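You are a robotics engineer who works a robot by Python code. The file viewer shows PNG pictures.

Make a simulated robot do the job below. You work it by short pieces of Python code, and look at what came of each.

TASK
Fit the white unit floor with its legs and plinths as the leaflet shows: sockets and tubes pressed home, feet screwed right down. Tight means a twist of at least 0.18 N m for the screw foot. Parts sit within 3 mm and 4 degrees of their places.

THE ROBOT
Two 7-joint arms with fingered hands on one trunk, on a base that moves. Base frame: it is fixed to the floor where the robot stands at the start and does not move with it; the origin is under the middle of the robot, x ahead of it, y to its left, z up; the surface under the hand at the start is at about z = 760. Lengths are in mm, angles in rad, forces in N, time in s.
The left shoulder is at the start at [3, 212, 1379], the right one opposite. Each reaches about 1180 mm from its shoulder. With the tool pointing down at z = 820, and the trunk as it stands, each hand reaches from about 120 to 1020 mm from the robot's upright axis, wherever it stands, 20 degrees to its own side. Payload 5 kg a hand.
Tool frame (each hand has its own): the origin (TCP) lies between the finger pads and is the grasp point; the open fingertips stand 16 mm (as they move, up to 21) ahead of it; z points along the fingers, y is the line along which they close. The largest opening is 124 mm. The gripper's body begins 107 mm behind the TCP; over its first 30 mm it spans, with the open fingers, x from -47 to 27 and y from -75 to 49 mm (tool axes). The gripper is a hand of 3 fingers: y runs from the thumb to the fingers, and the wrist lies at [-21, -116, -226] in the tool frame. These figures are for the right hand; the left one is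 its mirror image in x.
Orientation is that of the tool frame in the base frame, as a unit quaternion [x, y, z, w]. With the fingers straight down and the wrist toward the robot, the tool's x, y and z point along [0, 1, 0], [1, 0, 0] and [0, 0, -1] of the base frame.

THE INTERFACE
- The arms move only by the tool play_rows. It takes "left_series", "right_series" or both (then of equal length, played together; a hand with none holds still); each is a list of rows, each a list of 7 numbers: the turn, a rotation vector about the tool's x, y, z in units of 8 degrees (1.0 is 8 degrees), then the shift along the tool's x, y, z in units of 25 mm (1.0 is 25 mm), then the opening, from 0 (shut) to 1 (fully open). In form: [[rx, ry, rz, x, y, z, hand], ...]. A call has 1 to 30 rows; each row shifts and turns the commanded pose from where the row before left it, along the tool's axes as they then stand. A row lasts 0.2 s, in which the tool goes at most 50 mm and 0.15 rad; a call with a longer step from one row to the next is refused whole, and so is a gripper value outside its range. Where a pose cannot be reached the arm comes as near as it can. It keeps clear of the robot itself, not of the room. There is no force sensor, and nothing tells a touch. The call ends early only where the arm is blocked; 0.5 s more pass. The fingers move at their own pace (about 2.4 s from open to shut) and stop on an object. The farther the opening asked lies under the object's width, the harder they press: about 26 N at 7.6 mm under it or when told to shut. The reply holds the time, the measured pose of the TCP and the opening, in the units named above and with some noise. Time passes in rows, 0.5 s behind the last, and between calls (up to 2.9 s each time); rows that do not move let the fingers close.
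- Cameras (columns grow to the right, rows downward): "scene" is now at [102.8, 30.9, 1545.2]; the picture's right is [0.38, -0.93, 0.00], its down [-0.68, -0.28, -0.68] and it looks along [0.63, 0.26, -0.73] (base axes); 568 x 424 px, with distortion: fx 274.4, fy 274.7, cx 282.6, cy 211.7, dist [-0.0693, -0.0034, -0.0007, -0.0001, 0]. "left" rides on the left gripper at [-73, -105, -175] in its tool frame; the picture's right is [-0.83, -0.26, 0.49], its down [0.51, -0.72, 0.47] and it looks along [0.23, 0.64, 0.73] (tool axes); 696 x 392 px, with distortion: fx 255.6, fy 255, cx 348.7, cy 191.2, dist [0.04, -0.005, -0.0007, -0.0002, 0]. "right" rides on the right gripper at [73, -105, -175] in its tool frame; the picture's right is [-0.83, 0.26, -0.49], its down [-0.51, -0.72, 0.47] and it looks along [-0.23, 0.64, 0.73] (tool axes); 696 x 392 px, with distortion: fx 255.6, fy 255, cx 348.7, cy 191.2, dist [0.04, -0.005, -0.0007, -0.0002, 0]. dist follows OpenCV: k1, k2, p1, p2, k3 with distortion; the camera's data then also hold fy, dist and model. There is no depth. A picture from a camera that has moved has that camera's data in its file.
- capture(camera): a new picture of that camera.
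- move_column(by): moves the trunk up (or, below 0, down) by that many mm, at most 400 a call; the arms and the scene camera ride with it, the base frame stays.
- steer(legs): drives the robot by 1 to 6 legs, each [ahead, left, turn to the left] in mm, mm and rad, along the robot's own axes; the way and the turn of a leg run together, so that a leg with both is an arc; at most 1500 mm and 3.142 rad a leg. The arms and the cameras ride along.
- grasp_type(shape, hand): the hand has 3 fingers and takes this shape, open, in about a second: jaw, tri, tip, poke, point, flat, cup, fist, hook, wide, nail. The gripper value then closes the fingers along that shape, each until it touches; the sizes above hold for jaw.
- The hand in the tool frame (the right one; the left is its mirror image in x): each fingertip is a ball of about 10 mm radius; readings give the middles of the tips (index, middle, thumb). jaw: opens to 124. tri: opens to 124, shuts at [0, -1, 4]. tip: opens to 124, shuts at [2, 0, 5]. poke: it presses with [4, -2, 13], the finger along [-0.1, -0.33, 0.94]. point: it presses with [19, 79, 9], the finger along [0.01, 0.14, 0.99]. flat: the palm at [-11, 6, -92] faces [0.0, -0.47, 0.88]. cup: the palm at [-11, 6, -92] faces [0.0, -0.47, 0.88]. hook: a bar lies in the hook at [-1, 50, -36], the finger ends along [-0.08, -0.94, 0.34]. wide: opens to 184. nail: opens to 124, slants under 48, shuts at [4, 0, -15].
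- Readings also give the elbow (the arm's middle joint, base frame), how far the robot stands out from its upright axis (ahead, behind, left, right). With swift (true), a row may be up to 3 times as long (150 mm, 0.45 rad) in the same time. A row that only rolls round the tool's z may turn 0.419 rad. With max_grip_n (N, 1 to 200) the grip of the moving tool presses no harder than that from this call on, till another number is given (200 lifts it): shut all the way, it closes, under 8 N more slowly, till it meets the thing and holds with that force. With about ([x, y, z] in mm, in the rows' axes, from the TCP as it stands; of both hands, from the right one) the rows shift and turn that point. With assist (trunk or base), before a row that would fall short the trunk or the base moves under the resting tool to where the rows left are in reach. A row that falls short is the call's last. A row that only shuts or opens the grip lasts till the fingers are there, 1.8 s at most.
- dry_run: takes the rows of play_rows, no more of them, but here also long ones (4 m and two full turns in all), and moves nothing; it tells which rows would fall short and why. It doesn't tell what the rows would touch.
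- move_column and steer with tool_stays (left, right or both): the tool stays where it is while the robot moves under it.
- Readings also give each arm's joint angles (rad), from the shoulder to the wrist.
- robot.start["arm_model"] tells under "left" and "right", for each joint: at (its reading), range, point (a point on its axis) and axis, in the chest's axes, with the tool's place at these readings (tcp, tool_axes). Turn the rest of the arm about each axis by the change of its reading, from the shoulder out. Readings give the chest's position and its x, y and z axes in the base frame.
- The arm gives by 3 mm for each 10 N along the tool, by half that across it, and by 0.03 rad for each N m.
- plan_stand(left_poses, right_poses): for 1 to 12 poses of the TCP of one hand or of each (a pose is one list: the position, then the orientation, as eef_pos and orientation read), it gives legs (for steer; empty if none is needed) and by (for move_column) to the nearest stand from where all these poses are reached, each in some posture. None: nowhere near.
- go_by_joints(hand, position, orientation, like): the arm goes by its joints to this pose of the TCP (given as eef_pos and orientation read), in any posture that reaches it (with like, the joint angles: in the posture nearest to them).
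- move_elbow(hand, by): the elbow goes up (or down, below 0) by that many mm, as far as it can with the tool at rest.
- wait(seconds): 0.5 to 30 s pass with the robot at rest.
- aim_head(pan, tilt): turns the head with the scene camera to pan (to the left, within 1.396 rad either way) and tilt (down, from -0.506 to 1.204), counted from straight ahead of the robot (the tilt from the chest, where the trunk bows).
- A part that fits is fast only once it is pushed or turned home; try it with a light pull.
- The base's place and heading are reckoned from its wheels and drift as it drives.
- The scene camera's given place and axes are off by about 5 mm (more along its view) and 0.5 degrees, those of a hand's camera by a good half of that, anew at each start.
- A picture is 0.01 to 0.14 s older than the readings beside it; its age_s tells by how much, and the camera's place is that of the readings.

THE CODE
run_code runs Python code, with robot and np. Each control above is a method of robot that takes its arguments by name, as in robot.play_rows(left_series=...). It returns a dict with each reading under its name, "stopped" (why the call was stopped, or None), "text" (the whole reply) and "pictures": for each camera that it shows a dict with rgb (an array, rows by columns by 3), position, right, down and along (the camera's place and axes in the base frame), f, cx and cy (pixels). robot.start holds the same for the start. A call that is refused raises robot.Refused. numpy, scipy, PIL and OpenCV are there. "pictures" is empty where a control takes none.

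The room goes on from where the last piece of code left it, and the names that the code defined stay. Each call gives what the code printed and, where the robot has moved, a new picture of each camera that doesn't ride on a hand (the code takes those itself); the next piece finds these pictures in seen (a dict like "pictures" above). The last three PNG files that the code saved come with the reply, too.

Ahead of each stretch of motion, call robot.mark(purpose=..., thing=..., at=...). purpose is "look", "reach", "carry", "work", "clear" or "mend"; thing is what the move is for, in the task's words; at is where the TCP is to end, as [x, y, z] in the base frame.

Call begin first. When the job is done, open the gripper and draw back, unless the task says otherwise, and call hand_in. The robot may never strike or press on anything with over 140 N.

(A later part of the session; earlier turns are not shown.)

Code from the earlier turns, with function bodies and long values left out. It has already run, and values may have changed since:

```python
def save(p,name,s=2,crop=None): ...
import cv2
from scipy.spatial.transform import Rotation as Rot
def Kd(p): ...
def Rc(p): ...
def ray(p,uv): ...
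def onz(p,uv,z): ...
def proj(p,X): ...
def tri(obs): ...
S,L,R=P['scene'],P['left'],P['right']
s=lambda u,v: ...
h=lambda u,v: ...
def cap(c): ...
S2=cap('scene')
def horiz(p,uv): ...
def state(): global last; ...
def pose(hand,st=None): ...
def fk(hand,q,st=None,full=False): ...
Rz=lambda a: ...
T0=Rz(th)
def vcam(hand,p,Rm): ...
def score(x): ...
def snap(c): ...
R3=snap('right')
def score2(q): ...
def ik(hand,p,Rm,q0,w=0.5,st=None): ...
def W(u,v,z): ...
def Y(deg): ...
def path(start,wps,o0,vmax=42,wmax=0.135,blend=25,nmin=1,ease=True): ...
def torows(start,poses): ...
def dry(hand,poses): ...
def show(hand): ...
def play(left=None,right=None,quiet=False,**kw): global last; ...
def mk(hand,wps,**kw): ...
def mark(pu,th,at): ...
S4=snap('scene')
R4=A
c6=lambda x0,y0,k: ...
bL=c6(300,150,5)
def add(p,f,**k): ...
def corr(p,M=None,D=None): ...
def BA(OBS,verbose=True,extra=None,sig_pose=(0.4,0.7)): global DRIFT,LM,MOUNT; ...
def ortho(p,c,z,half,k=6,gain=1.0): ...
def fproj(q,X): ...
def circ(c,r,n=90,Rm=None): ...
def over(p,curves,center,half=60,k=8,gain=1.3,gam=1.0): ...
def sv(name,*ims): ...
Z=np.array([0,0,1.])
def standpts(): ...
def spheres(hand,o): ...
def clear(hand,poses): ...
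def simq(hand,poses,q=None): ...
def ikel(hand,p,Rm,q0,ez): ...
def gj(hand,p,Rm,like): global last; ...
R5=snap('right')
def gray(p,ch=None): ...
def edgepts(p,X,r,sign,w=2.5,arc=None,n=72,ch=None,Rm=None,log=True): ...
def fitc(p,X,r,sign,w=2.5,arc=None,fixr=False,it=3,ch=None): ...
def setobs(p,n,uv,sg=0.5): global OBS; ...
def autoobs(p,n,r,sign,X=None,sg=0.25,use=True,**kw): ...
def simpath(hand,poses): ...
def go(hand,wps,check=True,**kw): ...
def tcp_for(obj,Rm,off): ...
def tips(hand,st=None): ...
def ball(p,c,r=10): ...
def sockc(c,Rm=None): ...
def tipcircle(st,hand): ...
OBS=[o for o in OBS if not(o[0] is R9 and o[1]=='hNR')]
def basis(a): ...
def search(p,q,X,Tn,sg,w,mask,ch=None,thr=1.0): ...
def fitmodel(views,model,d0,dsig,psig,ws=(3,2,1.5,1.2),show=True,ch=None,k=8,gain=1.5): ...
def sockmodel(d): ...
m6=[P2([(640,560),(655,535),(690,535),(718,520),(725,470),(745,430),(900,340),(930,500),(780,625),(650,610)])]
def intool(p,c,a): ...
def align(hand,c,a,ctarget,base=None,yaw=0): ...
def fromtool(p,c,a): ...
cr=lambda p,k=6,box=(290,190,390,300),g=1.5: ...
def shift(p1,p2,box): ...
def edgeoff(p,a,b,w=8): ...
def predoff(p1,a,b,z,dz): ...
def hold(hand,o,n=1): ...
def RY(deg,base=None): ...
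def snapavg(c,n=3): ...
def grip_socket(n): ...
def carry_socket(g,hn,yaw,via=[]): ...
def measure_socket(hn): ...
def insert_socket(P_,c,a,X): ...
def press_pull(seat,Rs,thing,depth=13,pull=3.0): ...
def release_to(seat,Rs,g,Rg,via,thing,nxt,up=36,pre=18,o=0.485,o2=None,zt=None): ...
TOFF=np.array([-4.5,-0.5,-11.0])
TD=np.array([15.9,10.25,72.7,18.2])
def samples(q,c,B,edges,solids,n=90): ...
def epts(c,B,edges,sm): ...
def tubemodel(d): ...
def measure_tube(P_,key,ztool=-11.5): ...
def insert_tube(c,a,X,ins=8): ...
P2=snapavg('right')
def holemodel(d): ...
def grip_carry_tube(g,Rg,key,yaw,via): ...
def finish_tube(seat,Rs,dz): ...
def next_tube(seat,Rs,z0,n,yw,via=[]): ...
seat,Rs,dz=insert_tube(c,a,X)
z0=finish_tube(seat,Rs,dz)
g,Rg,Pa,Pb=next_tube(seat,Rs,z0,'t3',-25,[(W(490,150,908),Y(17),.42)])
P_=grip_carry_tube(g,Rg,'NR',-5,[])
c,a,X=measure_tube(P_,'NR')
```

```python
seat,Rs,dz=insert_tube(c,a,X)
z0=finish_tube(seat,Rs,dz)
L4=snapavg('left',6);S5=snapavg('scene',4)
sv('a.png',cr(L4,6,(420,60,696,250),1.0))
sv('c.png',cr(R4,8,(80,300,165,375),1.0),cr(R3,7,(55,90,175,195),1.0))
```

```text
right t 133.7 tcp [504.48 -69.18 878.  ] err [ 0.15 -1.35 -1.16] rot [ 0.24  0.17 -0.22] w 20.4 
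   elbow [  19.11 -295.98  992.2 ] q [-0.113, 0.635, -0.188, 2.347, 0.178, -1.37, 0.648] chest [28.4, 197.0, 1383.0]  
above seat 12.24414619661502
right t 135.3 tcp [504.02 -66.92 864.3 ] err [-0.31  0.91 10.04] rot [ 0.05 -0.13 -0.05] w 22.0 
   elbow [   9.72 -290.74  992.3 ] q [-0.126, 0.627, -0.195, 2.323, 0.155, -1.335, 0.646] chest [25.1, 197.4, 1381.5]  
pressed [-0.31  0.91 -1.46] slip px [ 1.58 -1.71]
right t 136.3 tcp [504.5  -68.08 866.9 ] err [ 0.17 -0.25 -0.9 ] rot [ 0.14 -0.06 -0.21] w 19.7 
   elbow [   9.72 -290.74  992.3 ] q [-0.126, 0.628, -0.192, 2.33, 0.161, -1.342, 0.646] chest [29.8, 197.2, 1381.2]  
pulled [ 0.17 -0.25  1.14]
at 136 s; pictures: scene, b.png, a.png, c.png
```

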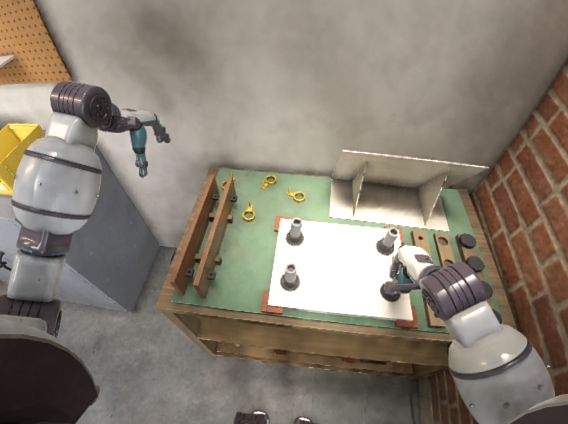

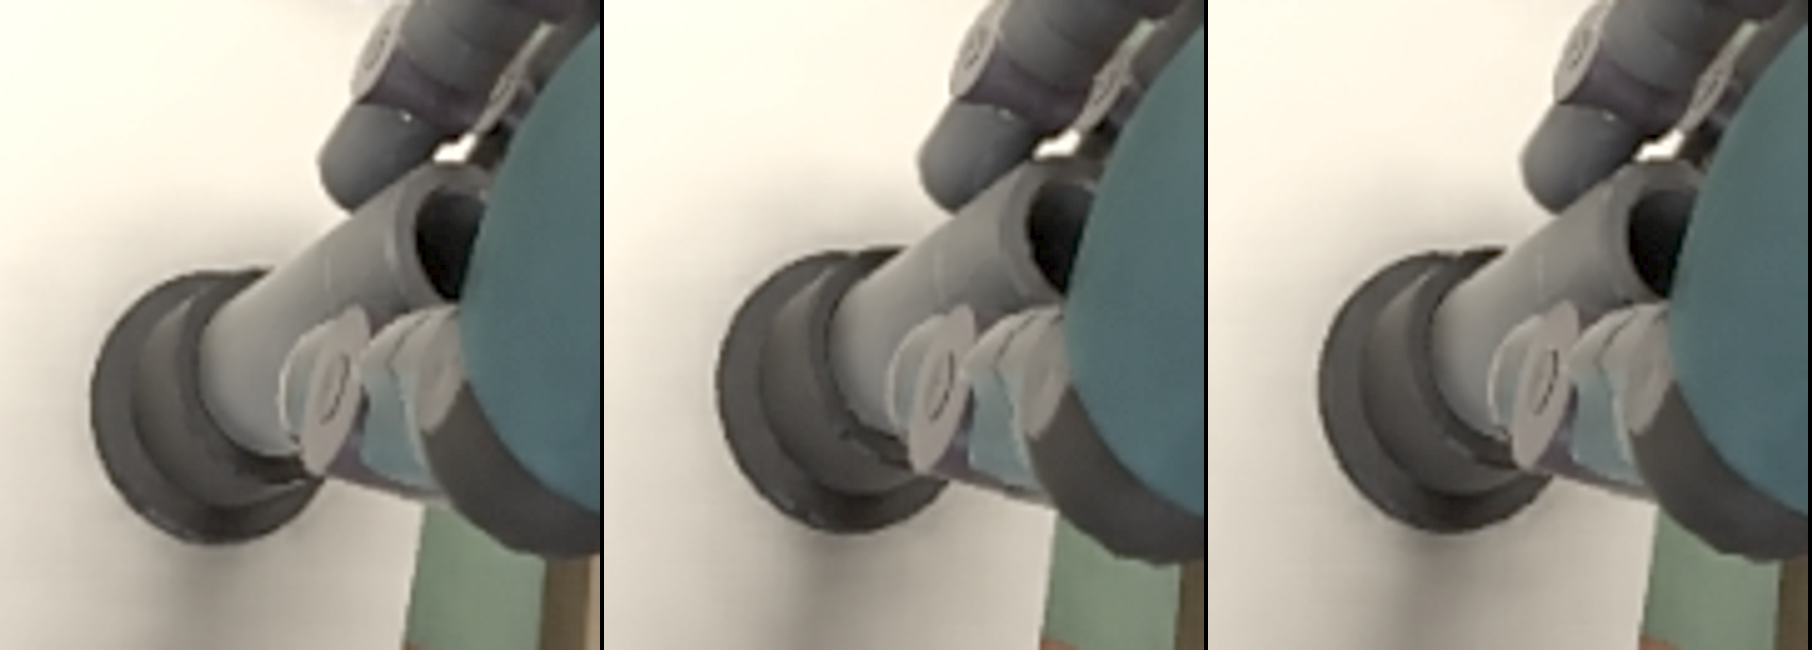

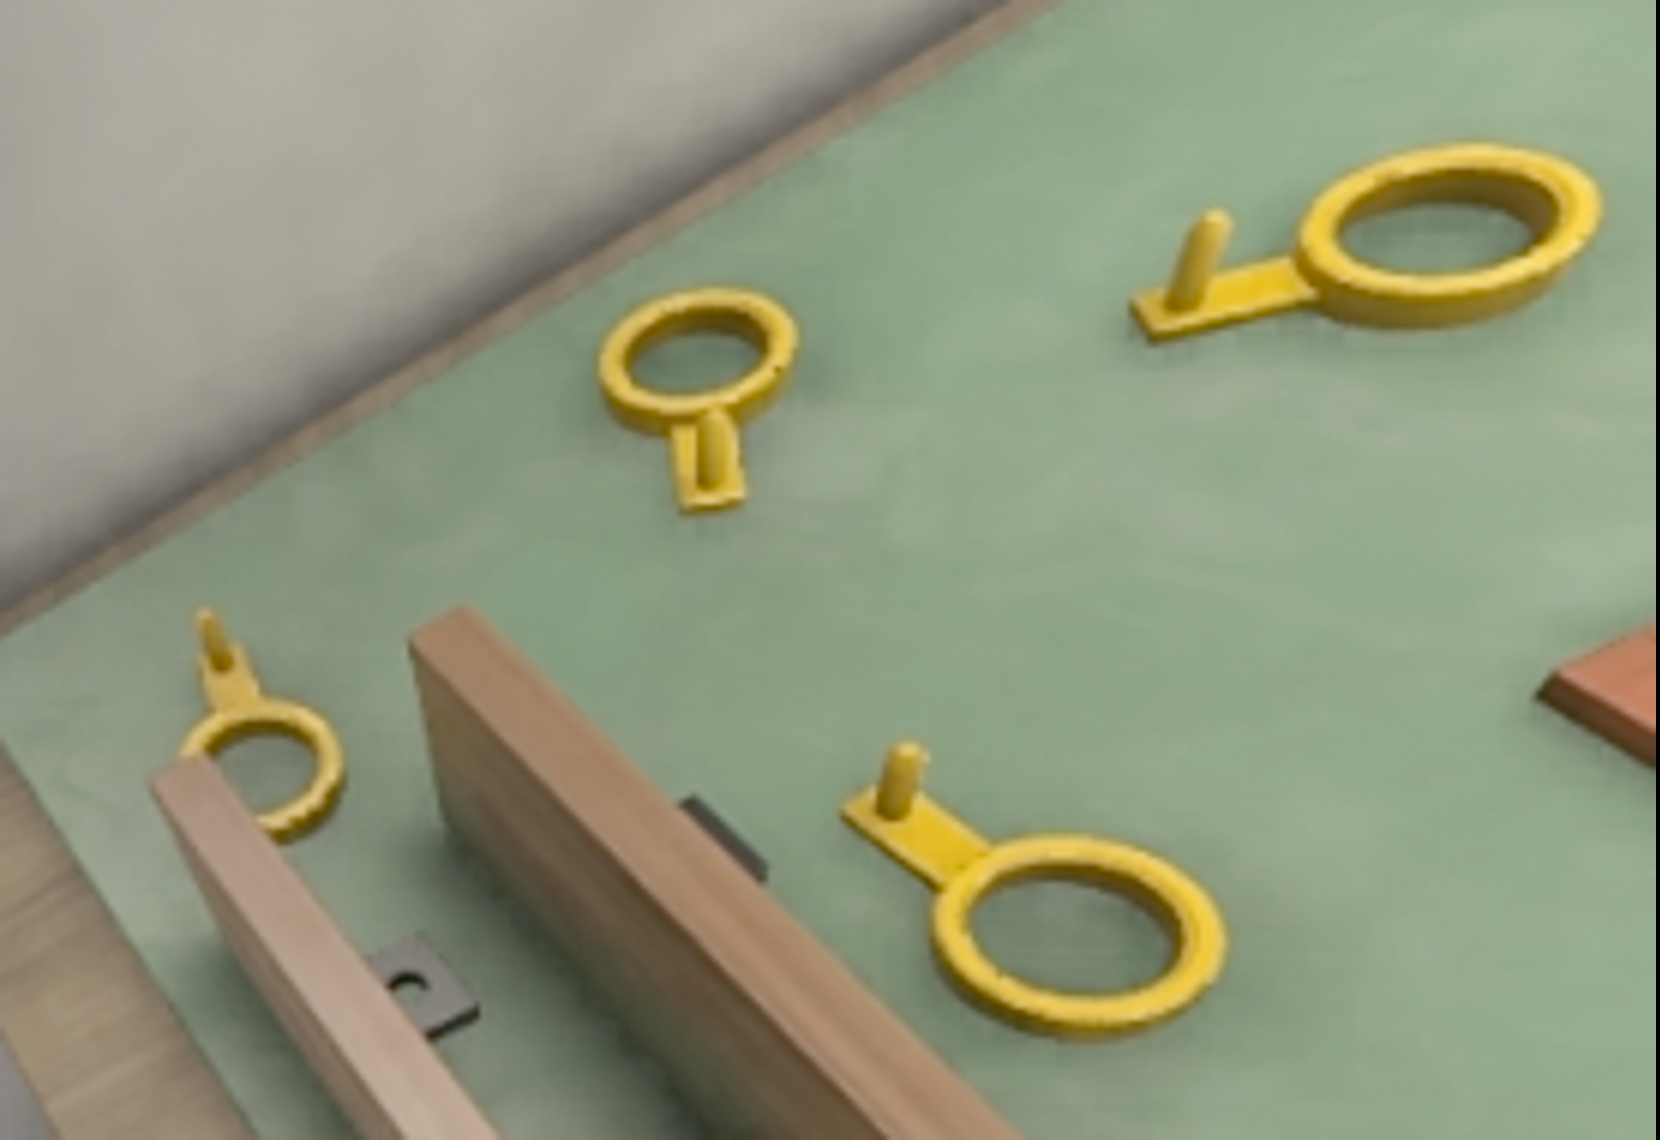

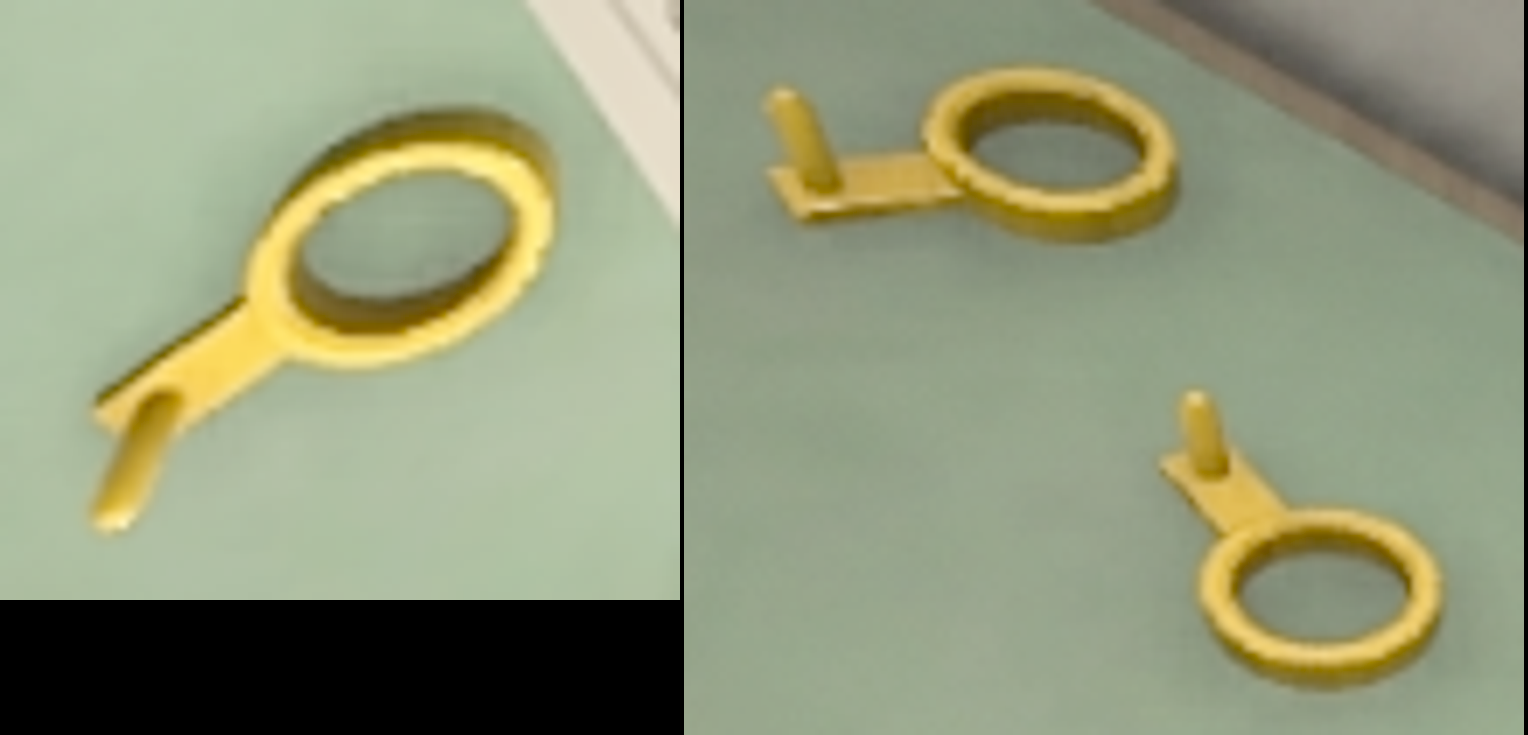

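```python
YEL=[1,0.2,-1.2]
def clipmodel(d):
    ro,ri,hh=d
    return [(ri,0,'all',0),(ro,0,'back',0),(ro,0,'near',0),(ro,-hh,'near',0),(ri,-hh,'far',0)],[(ro,ri,-hh,0,0.8)]
aL=c6(420,60,6)
LM['c3']=onz(corr(L4),aL(262,765),785.5);print(LM['c3']@T0)
vs=[(L4,'c0'),(L4,'c1'),(L4,'c2'),(L4,'c3'),(R3,'c1'),(R3,'c2'),(R4,'c1'),(L,'c0'),(L,'c1'),(L,'c2'),(R5,'c1')]
d,res,ims=fitmodel([(p,LM[n],None) for p,n in vs],clipmodel,[22.5,16.7,12],np.array([1,1,2]),np.array([4,4,.01,.01,.01]),k=3,gain=1.0,ws=(3,2,1.2,1))
sv('a.png',*ims[:6]);sv('b.png',*ims[6:])
for (p,n),(c,a) in zip(vs,res): setobs(p,n,fproj(corr(p),c)[0],.3)
add(L4,aL,p0=(908,750),p1=(1217,216),p2=(712,417),p3=(205,614),k1a=(410,640),k1b=(463,606),k2a=(151,781),k2b=(203,755))
add(R3,c6(55,90,7),p2=(780-684,96),p1=(1196-684,398))
add(R4,c6(80,300,8),p1=(113,518))
add(L,bL,p0=(437,553),p1=(626,171),p2=(384,288))
add(S4,lambda u,v:(u,v),c3=(226,184.5)) if False else None
BA(OBS,sig_pose=(0.9,1.0))
sv('c.png',cr(S5,7,(155,160,315,310),1.0))
```

```text
[855.97 498.72 785.5 ]
dims [21.88 16.68 12.34] [0.02 0.02 0.07]
view 75 c [727.25 387.65 784.88] d [-0.65  1.42  0.   -0.    0.  ] +- [0.05 0.05 0.01 0.01 0.01] n [75, 56, 37, 37, 29] med 0.1
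view 75 c [837.21 220.96 784.86] d [-0.22  1.25  0.   -0.    0.  ] +- [0.06 0.06 0.01 0.01 0.01] n [75, 53, 42, 39, 27] med 0.11
view 75 c [909.36 338.36 784.9 ] d [-0.51  1.45  0.   -0.    0.  ] +- [0.08 0.07 0.01 0.01 0.01] n [75, 53, 41, 37, 27] med 0.1
view 75 c [857.01 500.02 785.5 ] d [ 1.04  1.3  -0.    0.   -0.  ] +- [0.08 0.09 0.01 0.01 0.01] n [62, 44, 24, 23, 25] med 0.1
view 2 c [838.97 220.94 784.86] d [ 1.55  1.22 -0.   -0.   -0.  ] +- [0.07 0.06 0.01 0.01 0.01] n [75, 53, 40, 40, 30] med 0.1
view 2 c [911.22 337.98 784.9 ] d [ 1.35  1.07  0.   -0.   -0.  ] +- [0.08 0.07 0.01 0.01 0.01] n [75, 53, 41, 41, 29] med 0.1
view 3 c [838.33 218.83 784.86] d [ 0.9  -0.89 -0.    0.    0.  ] +- [0.06 0.06 0.01 0.01 0.01] n [75, 54, 39, 39, 29] med 0.1
view None c [728.48 386.51 784.88] d [ 0.57  0.28  0.   -0.   -0.  ] +- [0.07 0.08 0.01 0.01 0.01] n [75, 57, 34, 28, 27] med 0.13
view None c [838.73 219.52 784.86] d [ 1.31 -0.2   0.   -0.    0.  ] +- [0.08 0.08 0.01 0.01 0.01] n [75, 54, 40, 39, 27] med 0.1
view None c [911.21 337.04 784.9 ] d [ 1.34  0.13 -0.    0.   -0.  ] +- [0.1  0.1  0.01 0.01 0.01] n [75, 54, 41, 33, 28] med 0.11
view 20 c [836.6  219.8  784.86] d [-0.83  0.08 -0.    0.    0.  ] +- [0.08 0.07 0.01 0.01 0.01] n [75, 53, 43, 43, 26] med 0.1
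scene [ 3.49  0.65 -3.18 -6.45  4.49 -8.6 ] +- [2.75 3.14 2.2  3.27 2.8  2.1 ]
left [-1.06 -0.3   5.08 -2.7  -4.32 -1.09] +- [1.76 1.79 2.07 2.97 2.99 2.46]
right [ 0.63  1.7  -2.8  -3.33  3.53 -2.78] +- [1.58 1.25 1.55 2.02 1.8  1.73]
drift [-0.38 -6.37  2.96] cost 34.235151764845256
bNL [764.09 104.59 774.07] +- [0.9  1.3  2.07]
bNR [ 757.6  -313.67  774.08] +- [1.27 1.42 2.08]
c0 [728.05 386.12 784.34] +- [1.02 1.46 2.06]
c1 [837.85 219.58 784.33] +- [0.92 1.4  2.05]
c2 [909.96 336.91 784.35] +- [1.13 1.57 2.06]
cFL [722.35 272.65 789.26] +- [0.97 1.37 2.  ]
cFR [ 728.36 -126.3   789.29] +- [0.95 1.18 2.  ]
f0 [ 705.94 -351.22  803.74] +- [1.76 1.6  3.19]
f1 [ 620.94 -352.4   803.75] +- [1.44 1.54 3.19]
f2 [ 535.77 -353.93  803.75] +- [2.05 1.97 3.2 ]
f3 [ 450.41 -354.99  803.74] +- [1.88 1.99 3.2 ]
hFL [647.73 217.79 789.26] +- [0.83 1.24 2.  ]
hFR [651.74 -72.2  789.27] +- [0.8  1.11 2.  ]
hNL [499.16 216.22 789.27] +- [1.01 1.3  2.01]
hNR [502.01 -74.44 789.26] +- [0.8  1.12 2.  ]
p0 [770.59 388.83 804.08] +- [1.32 1.59 2.66]
p1 [853.95 258.14 806.96] +- [1.01 1.46 2.11]
p2 [873.14 358.69 806.  ] +- [1.19 1.59 2.19]
s0 [ 703.73 -196.5   816.32] +- [1.04 1.17 2.18]
s1 [ 618.45 -197.69  816.32] +- [0.95 1.13 2.18]
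s2 [ 533.43 -198.86  816.31] +- [0.94 1.15 2.19]
s3 [ 449.88 -199.47  816.32] +- [1.51 1.52 2.19]
stL [ 803.46  102.96 1037.78] +- [2.6  1.75 3.31]
stR [ 797.14 -314.68 1035.95] +- [1.22 1.31 1.99]
t0 [ 703.9  -274.08  857.2 ] +- [1.08 1.23 2.15]
t1 [ 619.34 -275.55  857.21] +- [1.08 1.19 2.15]
t2 [ 534.51 -276.59  857.22] +- [1.03 1.17 2.15]
t3 [ 450.12 -278.46  857.21] +- [1.45 1.47 2.15]
scene None rms 0.41 []
scene None rms 0.52 []
scene 19 rms 0.43 []
scene 0 rms 0.26 []
right None rms 0.36 []
left None rms 0.44 []
left 1 rms 0.19 []
right 2 rms 0.48 []
right 3 rms 0.29 []
right 20 rms 0.52 []
right 21 rms 0.41 []
right 22 rms 0.84 []
right 24 rms 0.2 []
right 36 rms 0.08 []
right 41 rms 0.07 []
right 46 rms 0.05 []
left 75 rms 0.27 []
at 136 s; pictures: a.png, b.png, c.png
```

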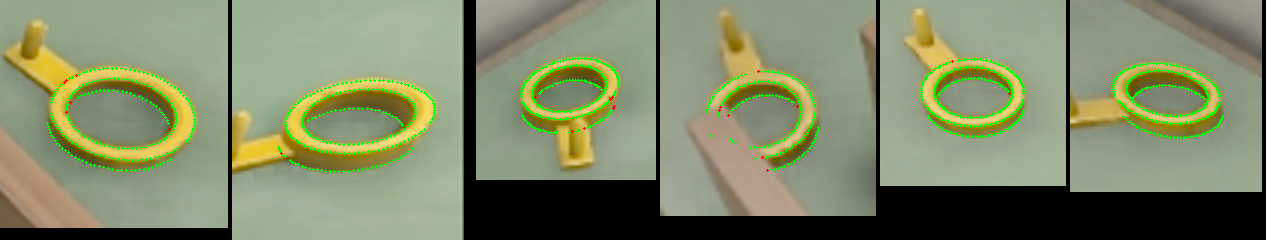

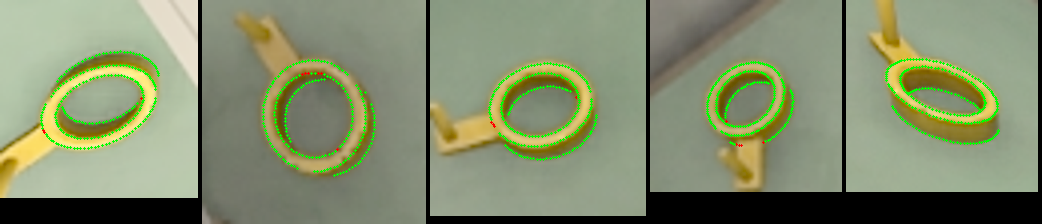

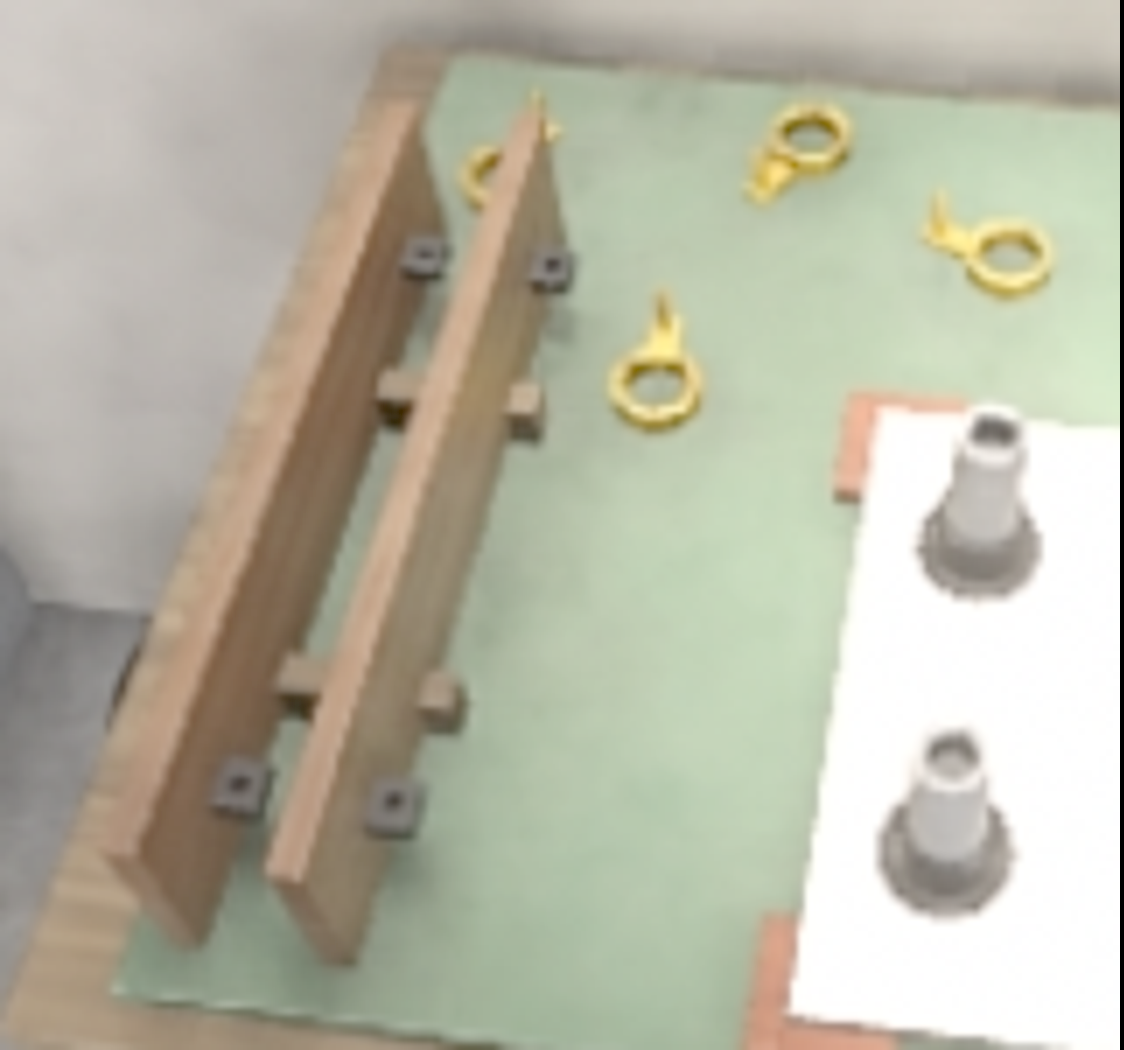

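```python
a5=c6(155,160,7);a2=c6(80,150,7)
def tr(*o): 
    X,e=tri([(corr(p),uv) for p,uv in o]);return (X@T0).round(1),np.array(e)
print('P1 far L',tr((L4,aL(410,640)),(S5,a5(522,100)),(S2,a2(514,120))))
print('P1 far R',tr((L4,aL(463,606)),(S5,a5(546,104)),(S2,a2(533,122))))
print('P2 far L',tr((L4,aL(151,781)),(S5,a5(392,98))))
print('P2 far R',tr((L4,aL(203,755)),(S5,a5(420,100))))
print('P1 near R',tr((S5,a5(300,876)),(S2,a2(238,826))),'L',tr((S5,a5(268,868)),(S2,a2(217,820))))
print('P2 near R',tr((S5,a5(135,860)),(S2,a2(85,824))),'L',tr((S5,a5(105,853)),(S2,a2(64,818))))
print('eye1 far',tr((L,bL(291,634)),(S5,a5(552,265)),(S2,a2(560,260))),'near',tr((S5,a5(393,800)),(S2,a2(371,759))))
print('eye2 far',tr((L4,aL(407,985)),(S5,a5(424,255)),(S2,a2(433,262))),'near',tr((S5,a5(240,785)),(S2,a2(228,752))))
print('P1 bottom near',onz(corr(S5),a5(350,965),772.5)@T0,onz(corr(S5),a5(322,962),772.5)@T0)
c3=res[3][0];c3=onz(corr(L4),fproj(corr(L4),c3)[0],784.4);LM['c3']=c3;p3=onz(corr(L4),aL(205,614),806.5);LM['p3']=p3
for i in range(4):
    d=(LM['p%d'%i]-LM['c%d'%i])@T0;print(i,LM['c%d'%i]@T0,np.hypot(*d[:2]).round(1),np.degrees(np.arctan2(d[1],d[0])).round(1))
print('table back edge',onz(corr(L4),aL(0,608),771)@T0,onz(corr(L4),aL(1000,5),771)@T0,onz(corr(R4),h(0,600),771)@T0,onz(corr(R4),h(515,0),771)@T0)
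print('wall at floor',onz(corr(L4),h(750,608),0)@T0,onz(corr(L4),h(870,550),0)@T0,onz(corr(S5),a5(60,608),0)@T0)
save(L4,'a.png',2)
```

```text
P1 far L (array([821.8, 466.5, 869.6]), array([3.2, 5.7, 2.6]))
P1 far R (array([820.5, 454.3, 870.8]), array([1.5, 5.2, 3.8]))
P2 far L (array([820.2, 531.9, 869.4]), array([1.9, 1.9]))
P2 far R (array([821. , 518.2, 868.3]), array([2.5, 2.5]))
P1 near R (array([415.7, 445. , 879.5]), array([1.9, 1.9])) L (array([421.4, 461.1, 870.3]), array([1.1, 1.1]))
P2 near R (array([412.5, 506.9, 880.8]), array([1.7, 1.7])) L (array([416.7, 521.9, 874.5]), array([0.8, 0.8]))
eye1 far (array([767.3, 442.9, 819.1]), array([0.3, 0.2, 0.1])) near (array([476.6, 439.3, 819.8]), array([0.7, 0.7]))
eye2 far (array([763.6, 508. , 821.1]), array([0.9, 0.9, 1.5])) near (array([473.5, 501.6, 824.2]), array([0.6, 0.6]))
P1 bottom near [423.41 451.95 772.5 ] [422.96 463.82 772.5 ]
0 [728.05 386.12 784.34] 42.6 3.6
1 [837.85 219.58 784.33] 41.8 67.3
2 [909.96 336.91 784.35] 42.8 149.4
3 [857.64 499.86 784.4 ] 41.9 -16.4
table back edge [968.61 533.47 771.  ] [972.99 206.71 771.  ] [983.71 223.23 771.  ] [ 990.   -327.66  771.  ]
wall at floor [ 976.33 1021.21    0.  ] [980.94 704.64   0.  ] [ 971.61 1077.52    0.  ]
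at 136 s; pictures: a.png
```

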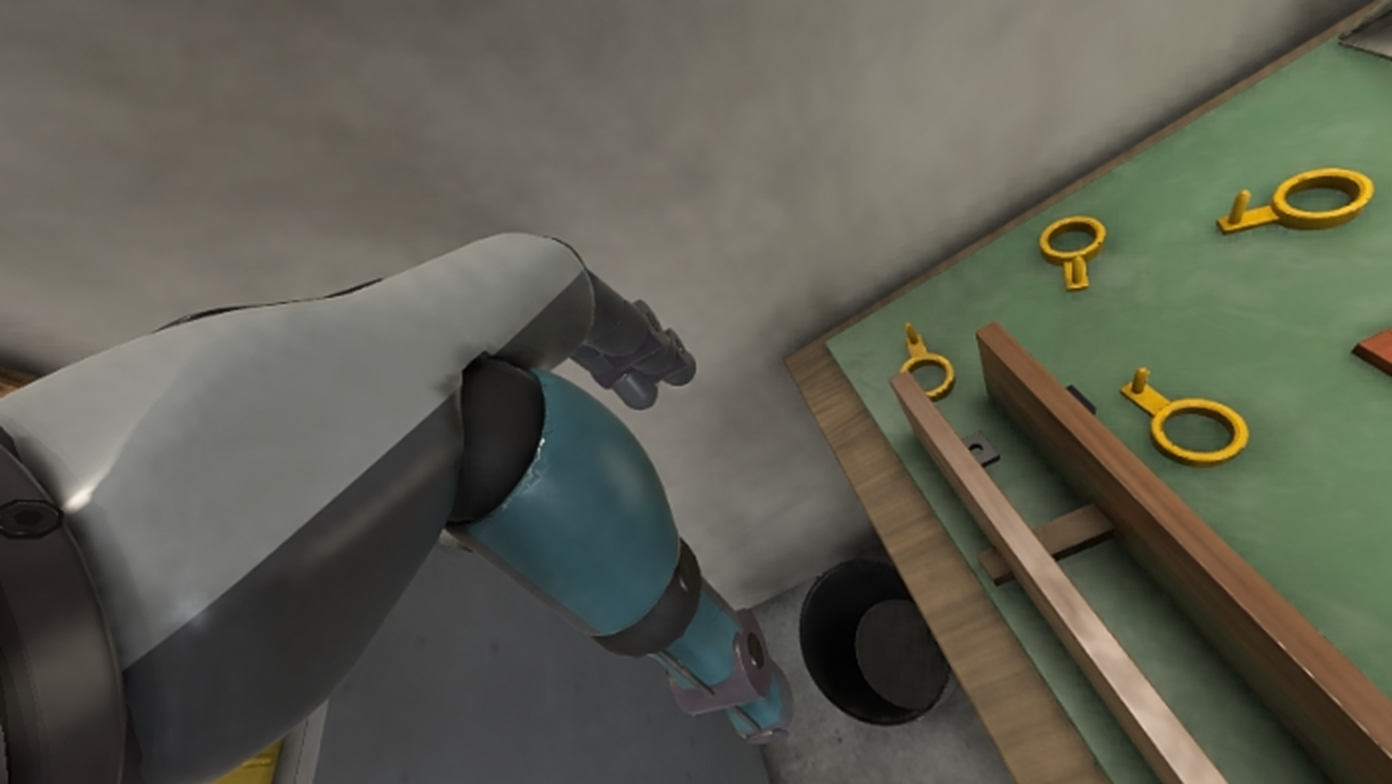

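```python
def RC(yaw,hand='right',pitch=-1.7): return Y(yaw)@Rot.from_rotvec([np.radians(pitch),0,0]).as_matrix()
COFF={'right':np.array([-5.0,-0.3,2.5]),'left':np.array([5.0,-0.3,2.5])}  # ring top centre in the tool frame
mark("clear","tube",seat+40*Z);s2_=seat+z0*Z
Rg=RC(-5);g=tcp_for(LM['c1'],Rg,COFF['right']);print(g@T0)
pa=path((s2_,Rs),[(seat+48*Z,Rs,.42),(W(735,205,915),Rg,.48),(g+85*Z,Rg,.48),(g+32*Z,Rg,.48)],.42,vmax=40,blend=14)
sm=simpath('right',pa+[(g,Rg,.48)]);print(clear('right',pa+[(g,Rg,.48)]))
assert sm[:,10].max()<1 and clear('right',pa).min()>15
play(right=[(s2_,Rs,0),(s2_,Rs,.42)],quiet=True);Pa=snapavg('right')
mark("reach","clip",g)
play(right=pa)
Pb=snapavg('right');save(Pb,'a.png',2);L5=snapavg('left');save(L5,'c.png',2)
CD=np.array([21.9,16.7,12.2])
d,res,ims=fitmodel([(Pb,LM['c1'],m6)],clipmodel,CD,np.ones(3)*.001,np.array([3,3,.3,.01,.01]),k=8,gain=1.0);sv('b.png',*ims)
```

```text
[838.51 224.54 786.84]
sim: elbow v -298.0 -17.0 z 939.0 992.0 end elbow [337. -17. 980.] q [ 0.64  0.04 -0.6   1.29 -0.11 -1.18  0.72] err 0.0 stand 58.0
[232. 219. 195. 171. 147. 124. 100.  77.  61.  58.  69.  68.  65.  67.  61.  61.  61.]
right t 142.0 tcp [836.83 224.1  818.  ] err [-1.68 -0.43 -0.84] rot [-0.19 -0.06 -0.06] w 58.6 
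   elbow [ 361.49  -53.07 1000.6 ] q [0.717, 0.124, -0.737, 1.349, -0.003, -1.251, 0.813] chest [29.7, 197.2, 1381.3]  
view 78 c [838.35 219.57 784.31] d [ 0.49 -0.01 -0.03  0.   -0.  ] +- [0.15 0.1  0.25 0.01 0.01] n [53, 40, 21, 25, 26] med 0.19
at 142 s; pictures: scene, a.png, c.png, b.png
```

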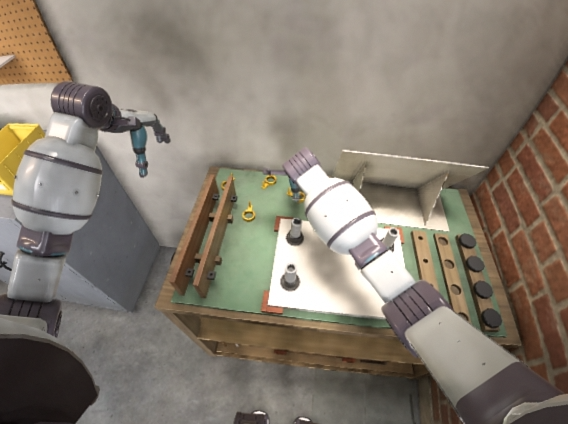

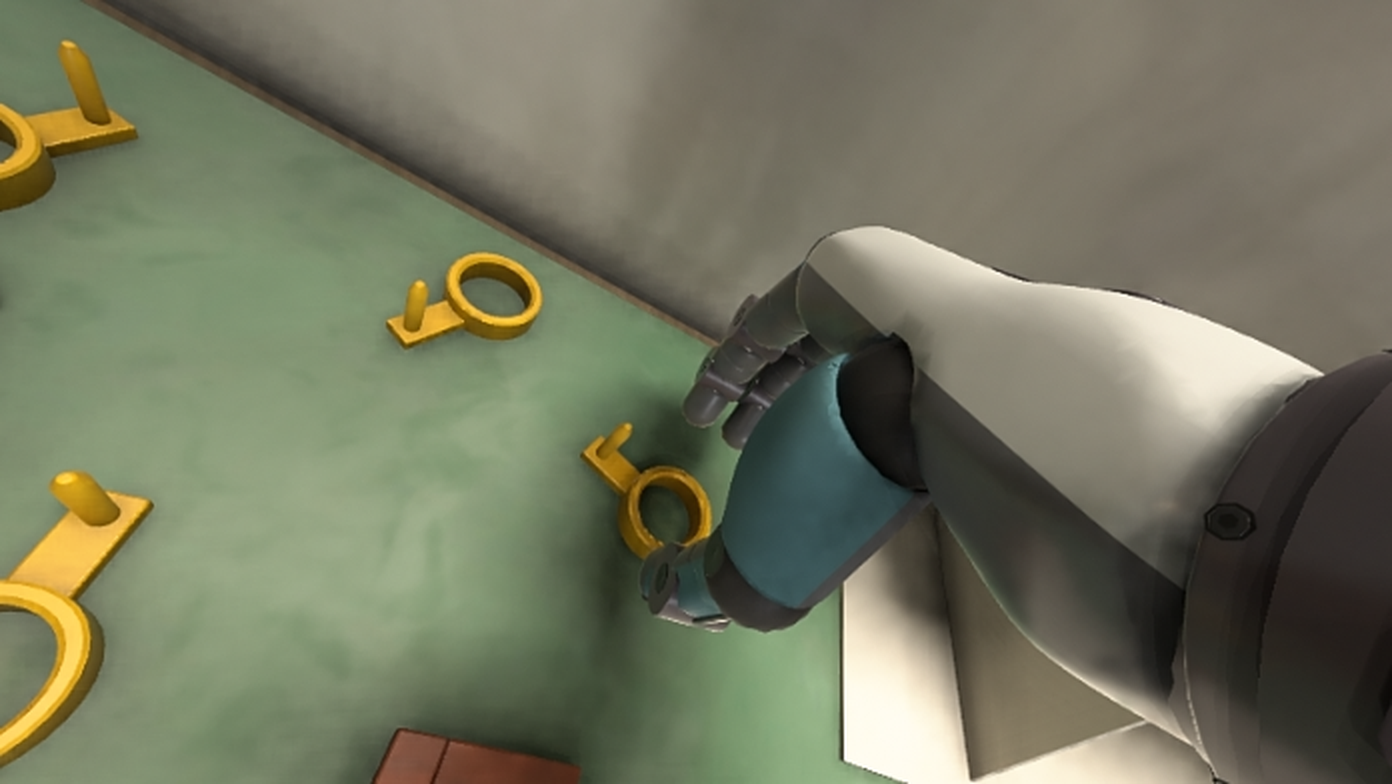

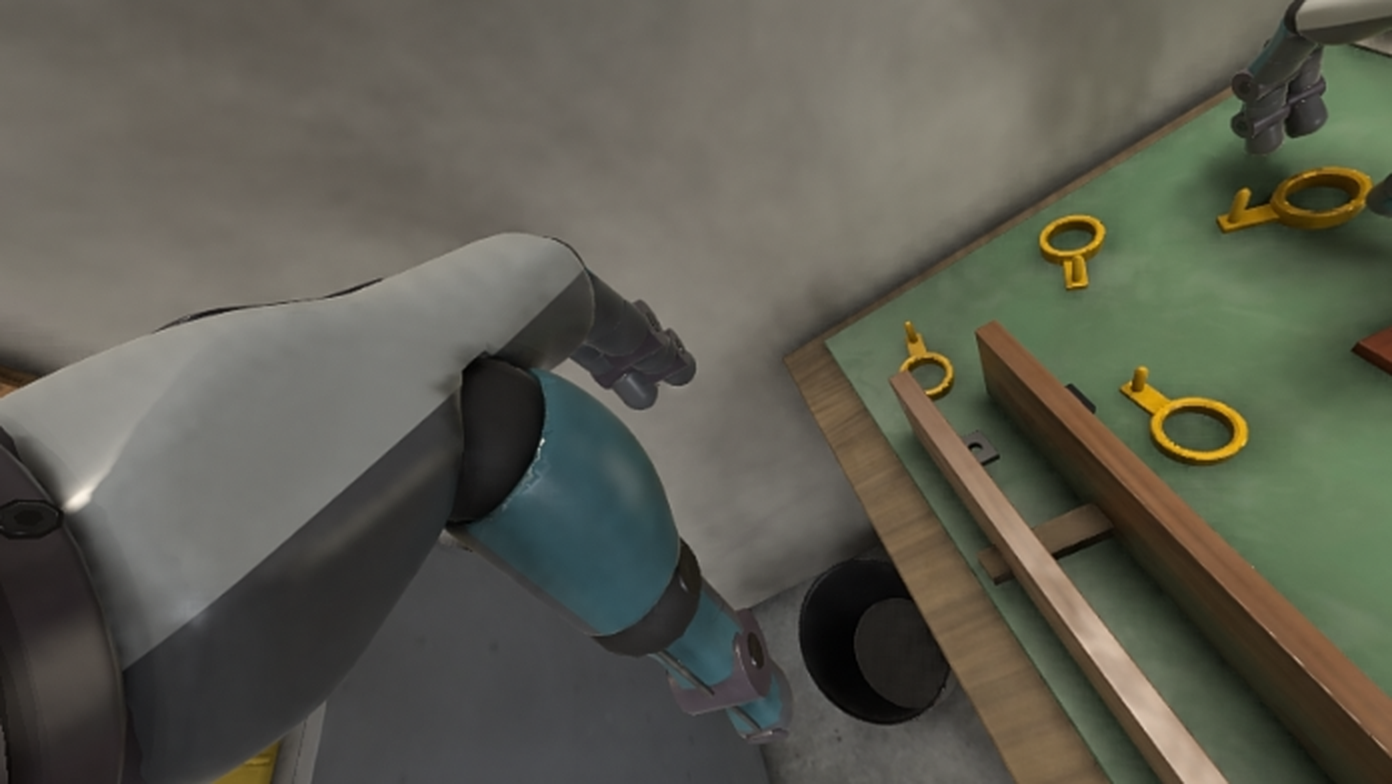

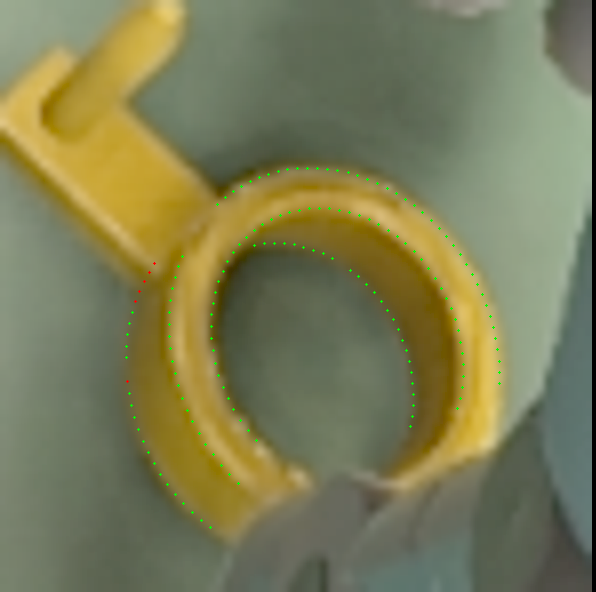

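```python
def onplane(p,uv,o,n):
    a,v=ray(corr(p),uv);return a+v*((o-a)@n)/(v@n)
pr,Rr_=pose('right')
print('finger outer',[ (Rr_.T@(onplane(L5,h(*uv),pr+Rr_[:,0]*12,Rr_[:,0])-pr)).round() for uv in[(1262,153),(1232,125),(1231,82),(1255,55),(1283,22),(1292,2)]])
def yel(p):
    f=p['rgb'].astype(float);c=(np.minimum(f[...,0],f[...,1]*1.25)-f[...,2])/(f.sum(2)+15)
    return np.clip((c-0.10)/(0.33-0.10),0,1)
def clipparts(d):
    ro,ri,hh,w,Lt,tt,rp,Rp,Hp=d;a=np.linspace(0,2*np.pi,48,endpoint=False);C=np.stack([np.cos(a),np.sin(a),0*a],-1)
    ring=np.vstack([C*ro,C*ro-[0,0,hh]])
    tab=np.array([[x,y,z] for x in(ri+2,Lt) for y in(-w/2,w/2) for z in(-hh,-hh+tt)])
    pin=np.vstack([C*rp+[Rp,0,-hh+1],C*rp+[Rp,0,Hp-hh-4],C*rp*.45+[Rp,0,Hp-hh]])
    return ring,C*ri,C*ri-[0,0,hh],tab,pin
def rendclip(q,c,B,d,box,k=6):
    x0,y0,x1,y1=box;im=np.zeros(((y1-y0)*k,(x1-x0)*k),np.uint8)
    P=[((fproj(q,c+X@B.T)-[x0,y0]+.5)*k-.5).astype(np.float32) for X in clipparts(d)]
    fill=lambda pts,v:cv2.fillPoly(im,[np.round(pts.reshape(-1,2)*256).astype(np.int32)],v,cv2.LINE_8,8)
    fill(cv2.convexHull(P[0]),255)
    ar,inter=cv2.intersectConvexConvex(cv2.convexHull(P[1]),cv2.convexHull(P[2]))
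    if ar>0: fill(inter,0)
    fill(cv2.convexHull(P[3]),255);fill(cv2.convexHull(P[4]),255)
    return cv2.resize(im.astype(np.float32)/255,(x1-x0,y1-y0),interpolation=cv2.INTER_AREA)
def fitclip(views,d0,dsig,psig,show=True):
    """views: (p,c0,ang0(table deg),mask[,axis]); psig for du,dv,dz,tu,tv,ang"""
    d0=np.array(d0,float);nd=len(d0);nv=len(views);x=np.r_[d0,np.zeros(6*nv)];qs=[corr(v[0]) for v in views]
    def ps(x,i):
        y=x[nd+6*i:nd+6*i+6];a0=views[i][4] if len(views[i])>4 else Z
        return views[i][1]+T0@y[:3],basis(a0+T0@np.r_[np.radians(y[3:5]),0])@Rz(np.radians(views[i][2]+y[5]))
    boxes=[];obs=[];wt=[]
    for i,v in enumerate(views):
        c,B=ps(x,i);uv=fproj(qs[i],c+np.vstack(clipparts(d0))@B.T);Hh,Ww=v[0]['rgb'].shape[:2]
        b=(max(0,int(uv[:,0].min()-9)),max(0,int(uv[:,1].min()-9)),min(Ww,int(uv[:,0].max()+10)),min(Hh,int(uv[:,1].max()+10)));boxes.append(b)
        obs.append(yel(v[0])[b[1]:b[3],b[0]:b[2]].astype(np.float32));m=np.ones((Hh,Ww),np.uint8)
        for pl in(v[3] or []): cv2.fillPoly(m,[np.round(pl).astype(np.int32)],0)
        wt.append(cv2.erode(m,np.ones((3,3),np.uint8))[b[1]:b[3],b[0]:b[2]].astype(np.float32))
    free=np.r_[np.array(dsig)>0.011,np.tile(np.array(psig)>0.011,nv)];sig=np.r_[dsig,np.tile(psig,nv)];xp=x.copy()
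    for bl in(2.5,1.0):
        def f(x):
            r=[]
            for i in range(nv):
                c,B=ps(x,i);e=(cv2.GaussianBlur(rendclip(qs[i],c,B,x[:nd],boxes[i]),(0,0),.6)-obs[i])*wt[i]
                r.append(cv2.GaussianBlur(e,(0,0),bl).ravel()/0.15)
            return np.concatenate(r+[(x-xp)/sig])
        for it in range(6):
            r=f(x);J=[]
            for j in np.where(free)[0]:
                e=np.zeros(len(x));e[j]=0.25 if (j<nd or (j-nd)%6<3) else .6;J.append((f(x+e)-f(x-e))/(2*e[j]))
            J=np.array(J).T;dx=np.linalg.lstsq(J,-r,rcond=None)[0];x[free]+=dx
            if np.abs(dx).max()<0.02: break
    if free[:nd].any(): print('dims',x[:nd])
    res=[];ims=[]
    for i,v in enumerate(views):
        c,B=ps(x,i);y=x[nd+6*i:nd+6*i+6];ang=np.degrees(np.arctan2(B[:,0]@T0[:,1],B[:,0]@T0[:,0]));res.append((c,B,ang))
        print('view',v[0].get('id'),'c',c@T0,'d',y,'tilt',np.degrees(B[:,2]@T0)[:2],'ang %.1f'%ang)
        if show:
            b=boxes[i];k=max(2,int(560/(b[2]-b[0])));im=np.ascontiguousarray(cr(v[0],k,b,1.0));m=cv2.resize(rendclip(qs[i],c,B,x[:nd],b),None,fx=k,fy=k,interpolation=cv2.INTER_CUBIC)>.5
            cv2.drawContours(im,cv2.findContours(m.astype(np.uint8),cv2.RETR_LIST,cv2.CHAIN_APPROX_NONE)[0],-1,(255,0,0),1)
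            im[cv2.resize(wt[i],None,fx=k,fy=k,interpolation=cv2.INTER_NEAREST)<.5]//=2;ims.append(im)
    return x[:nd],res,ims
mC=[P2([(640,565),(660,540),(700,537),(720,520),(725,470),(745,430),(900,340),(930,500),(780,635),(650,620)])]
KD,res,ims=fitclip([(Pb,LM['c1'],67.3,mC),(Pb,LM['c2'],149.4,None),(L4,LM['c0'],3.6,None),(R4,LM['c1'],67.3,None)],[21.9,16.7,12.2,15,50,4,3.8,42,35],np.array([1,1,1,2,3,1,1,2,3]),[3,3,.01,.01,.01,5])
sv('a.png',*ims)
```

```text
finger outer [array([12., 36.,  9.]), array([12., 65.,  1.]), array([ 12.,  76., -29.]), array([ 12.,  66., -54.]), array([ 12.,  56., -80.]), array([ 12.,  55., -92.])]
Traceback (most recent call last):
  File "code63", line 61, in <module>
    mC=[P2([(640,565),(660,540),(700,537),(720,520),(725,470),(745,430),(900,340),(930,500),(780,635),(650,620)])]
        ~~^^^^^^^^^^^^^^^^^^^^^^^^^^^^^^^^^^^^^^^^^^^^^^^^^^^^^^^^^^^^^^^^^^^^^^^^^^^^^^^^^^^^^^^^^^^^^^^^^^^^^^^
TypeError: 'dict' object is not callable
at 142 s; pictures: none, as the robot has not moved
```

```python
poly2=lambda pts:(np.array(pts,np.float32)+.5)/2-.5
mC=[poly2([(640,565),(660,540),(700,537),(720,520),(725,470),(745,430),(900,340),(930,500),(780,635),(650,620)])]
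KD,res,ims=fitclip([(Pb,LM['c1'],67.3,mC),(Pb,LM['c2'],149.4,None),(L4,LM['c0'],3.6,None),(R4,LM['c1'],67.3,None)],[21.9,16.7,12.2,15,50,4,3.8,42,35],np.array([1,1,1,2,3,1,1,2,3]),[3,3,.01,.01,.01,5])
sv('a.png',*ims[:2]);sv('b.png',*ims[2:]);sv('c.png',cr(L5,10,(600,0,696,120),1.5))
```

```text
dims [22.16 16.17 12.17 14.38 48.6   4.43  3.5  41.71 34.45]
view 78 c [838.53 219.34 784.33] d [ 0.67 -0.24  0.    0.    0.   -1.21] tilt [0. 0.] ang 66.1
view 78 c [910.65 336.13 784.35] d [ 0.69 -0.77  0.    0.    0.    0.41] tilt [0. 0.] ang 149.8
view 75 c [728.19 386.04 784.34] d [ 0.14 -0.08  0.    0.    0.    2.22] tilt [0. 0.] ang 5.8
view 3 c [837.85 220.09 784.33] d [-0.01  0.52  0.    0.    0.   -0.07] tilt [0. 0.] ang 67.2
at 142 s; pictures: a.png, b.png, c.png
```

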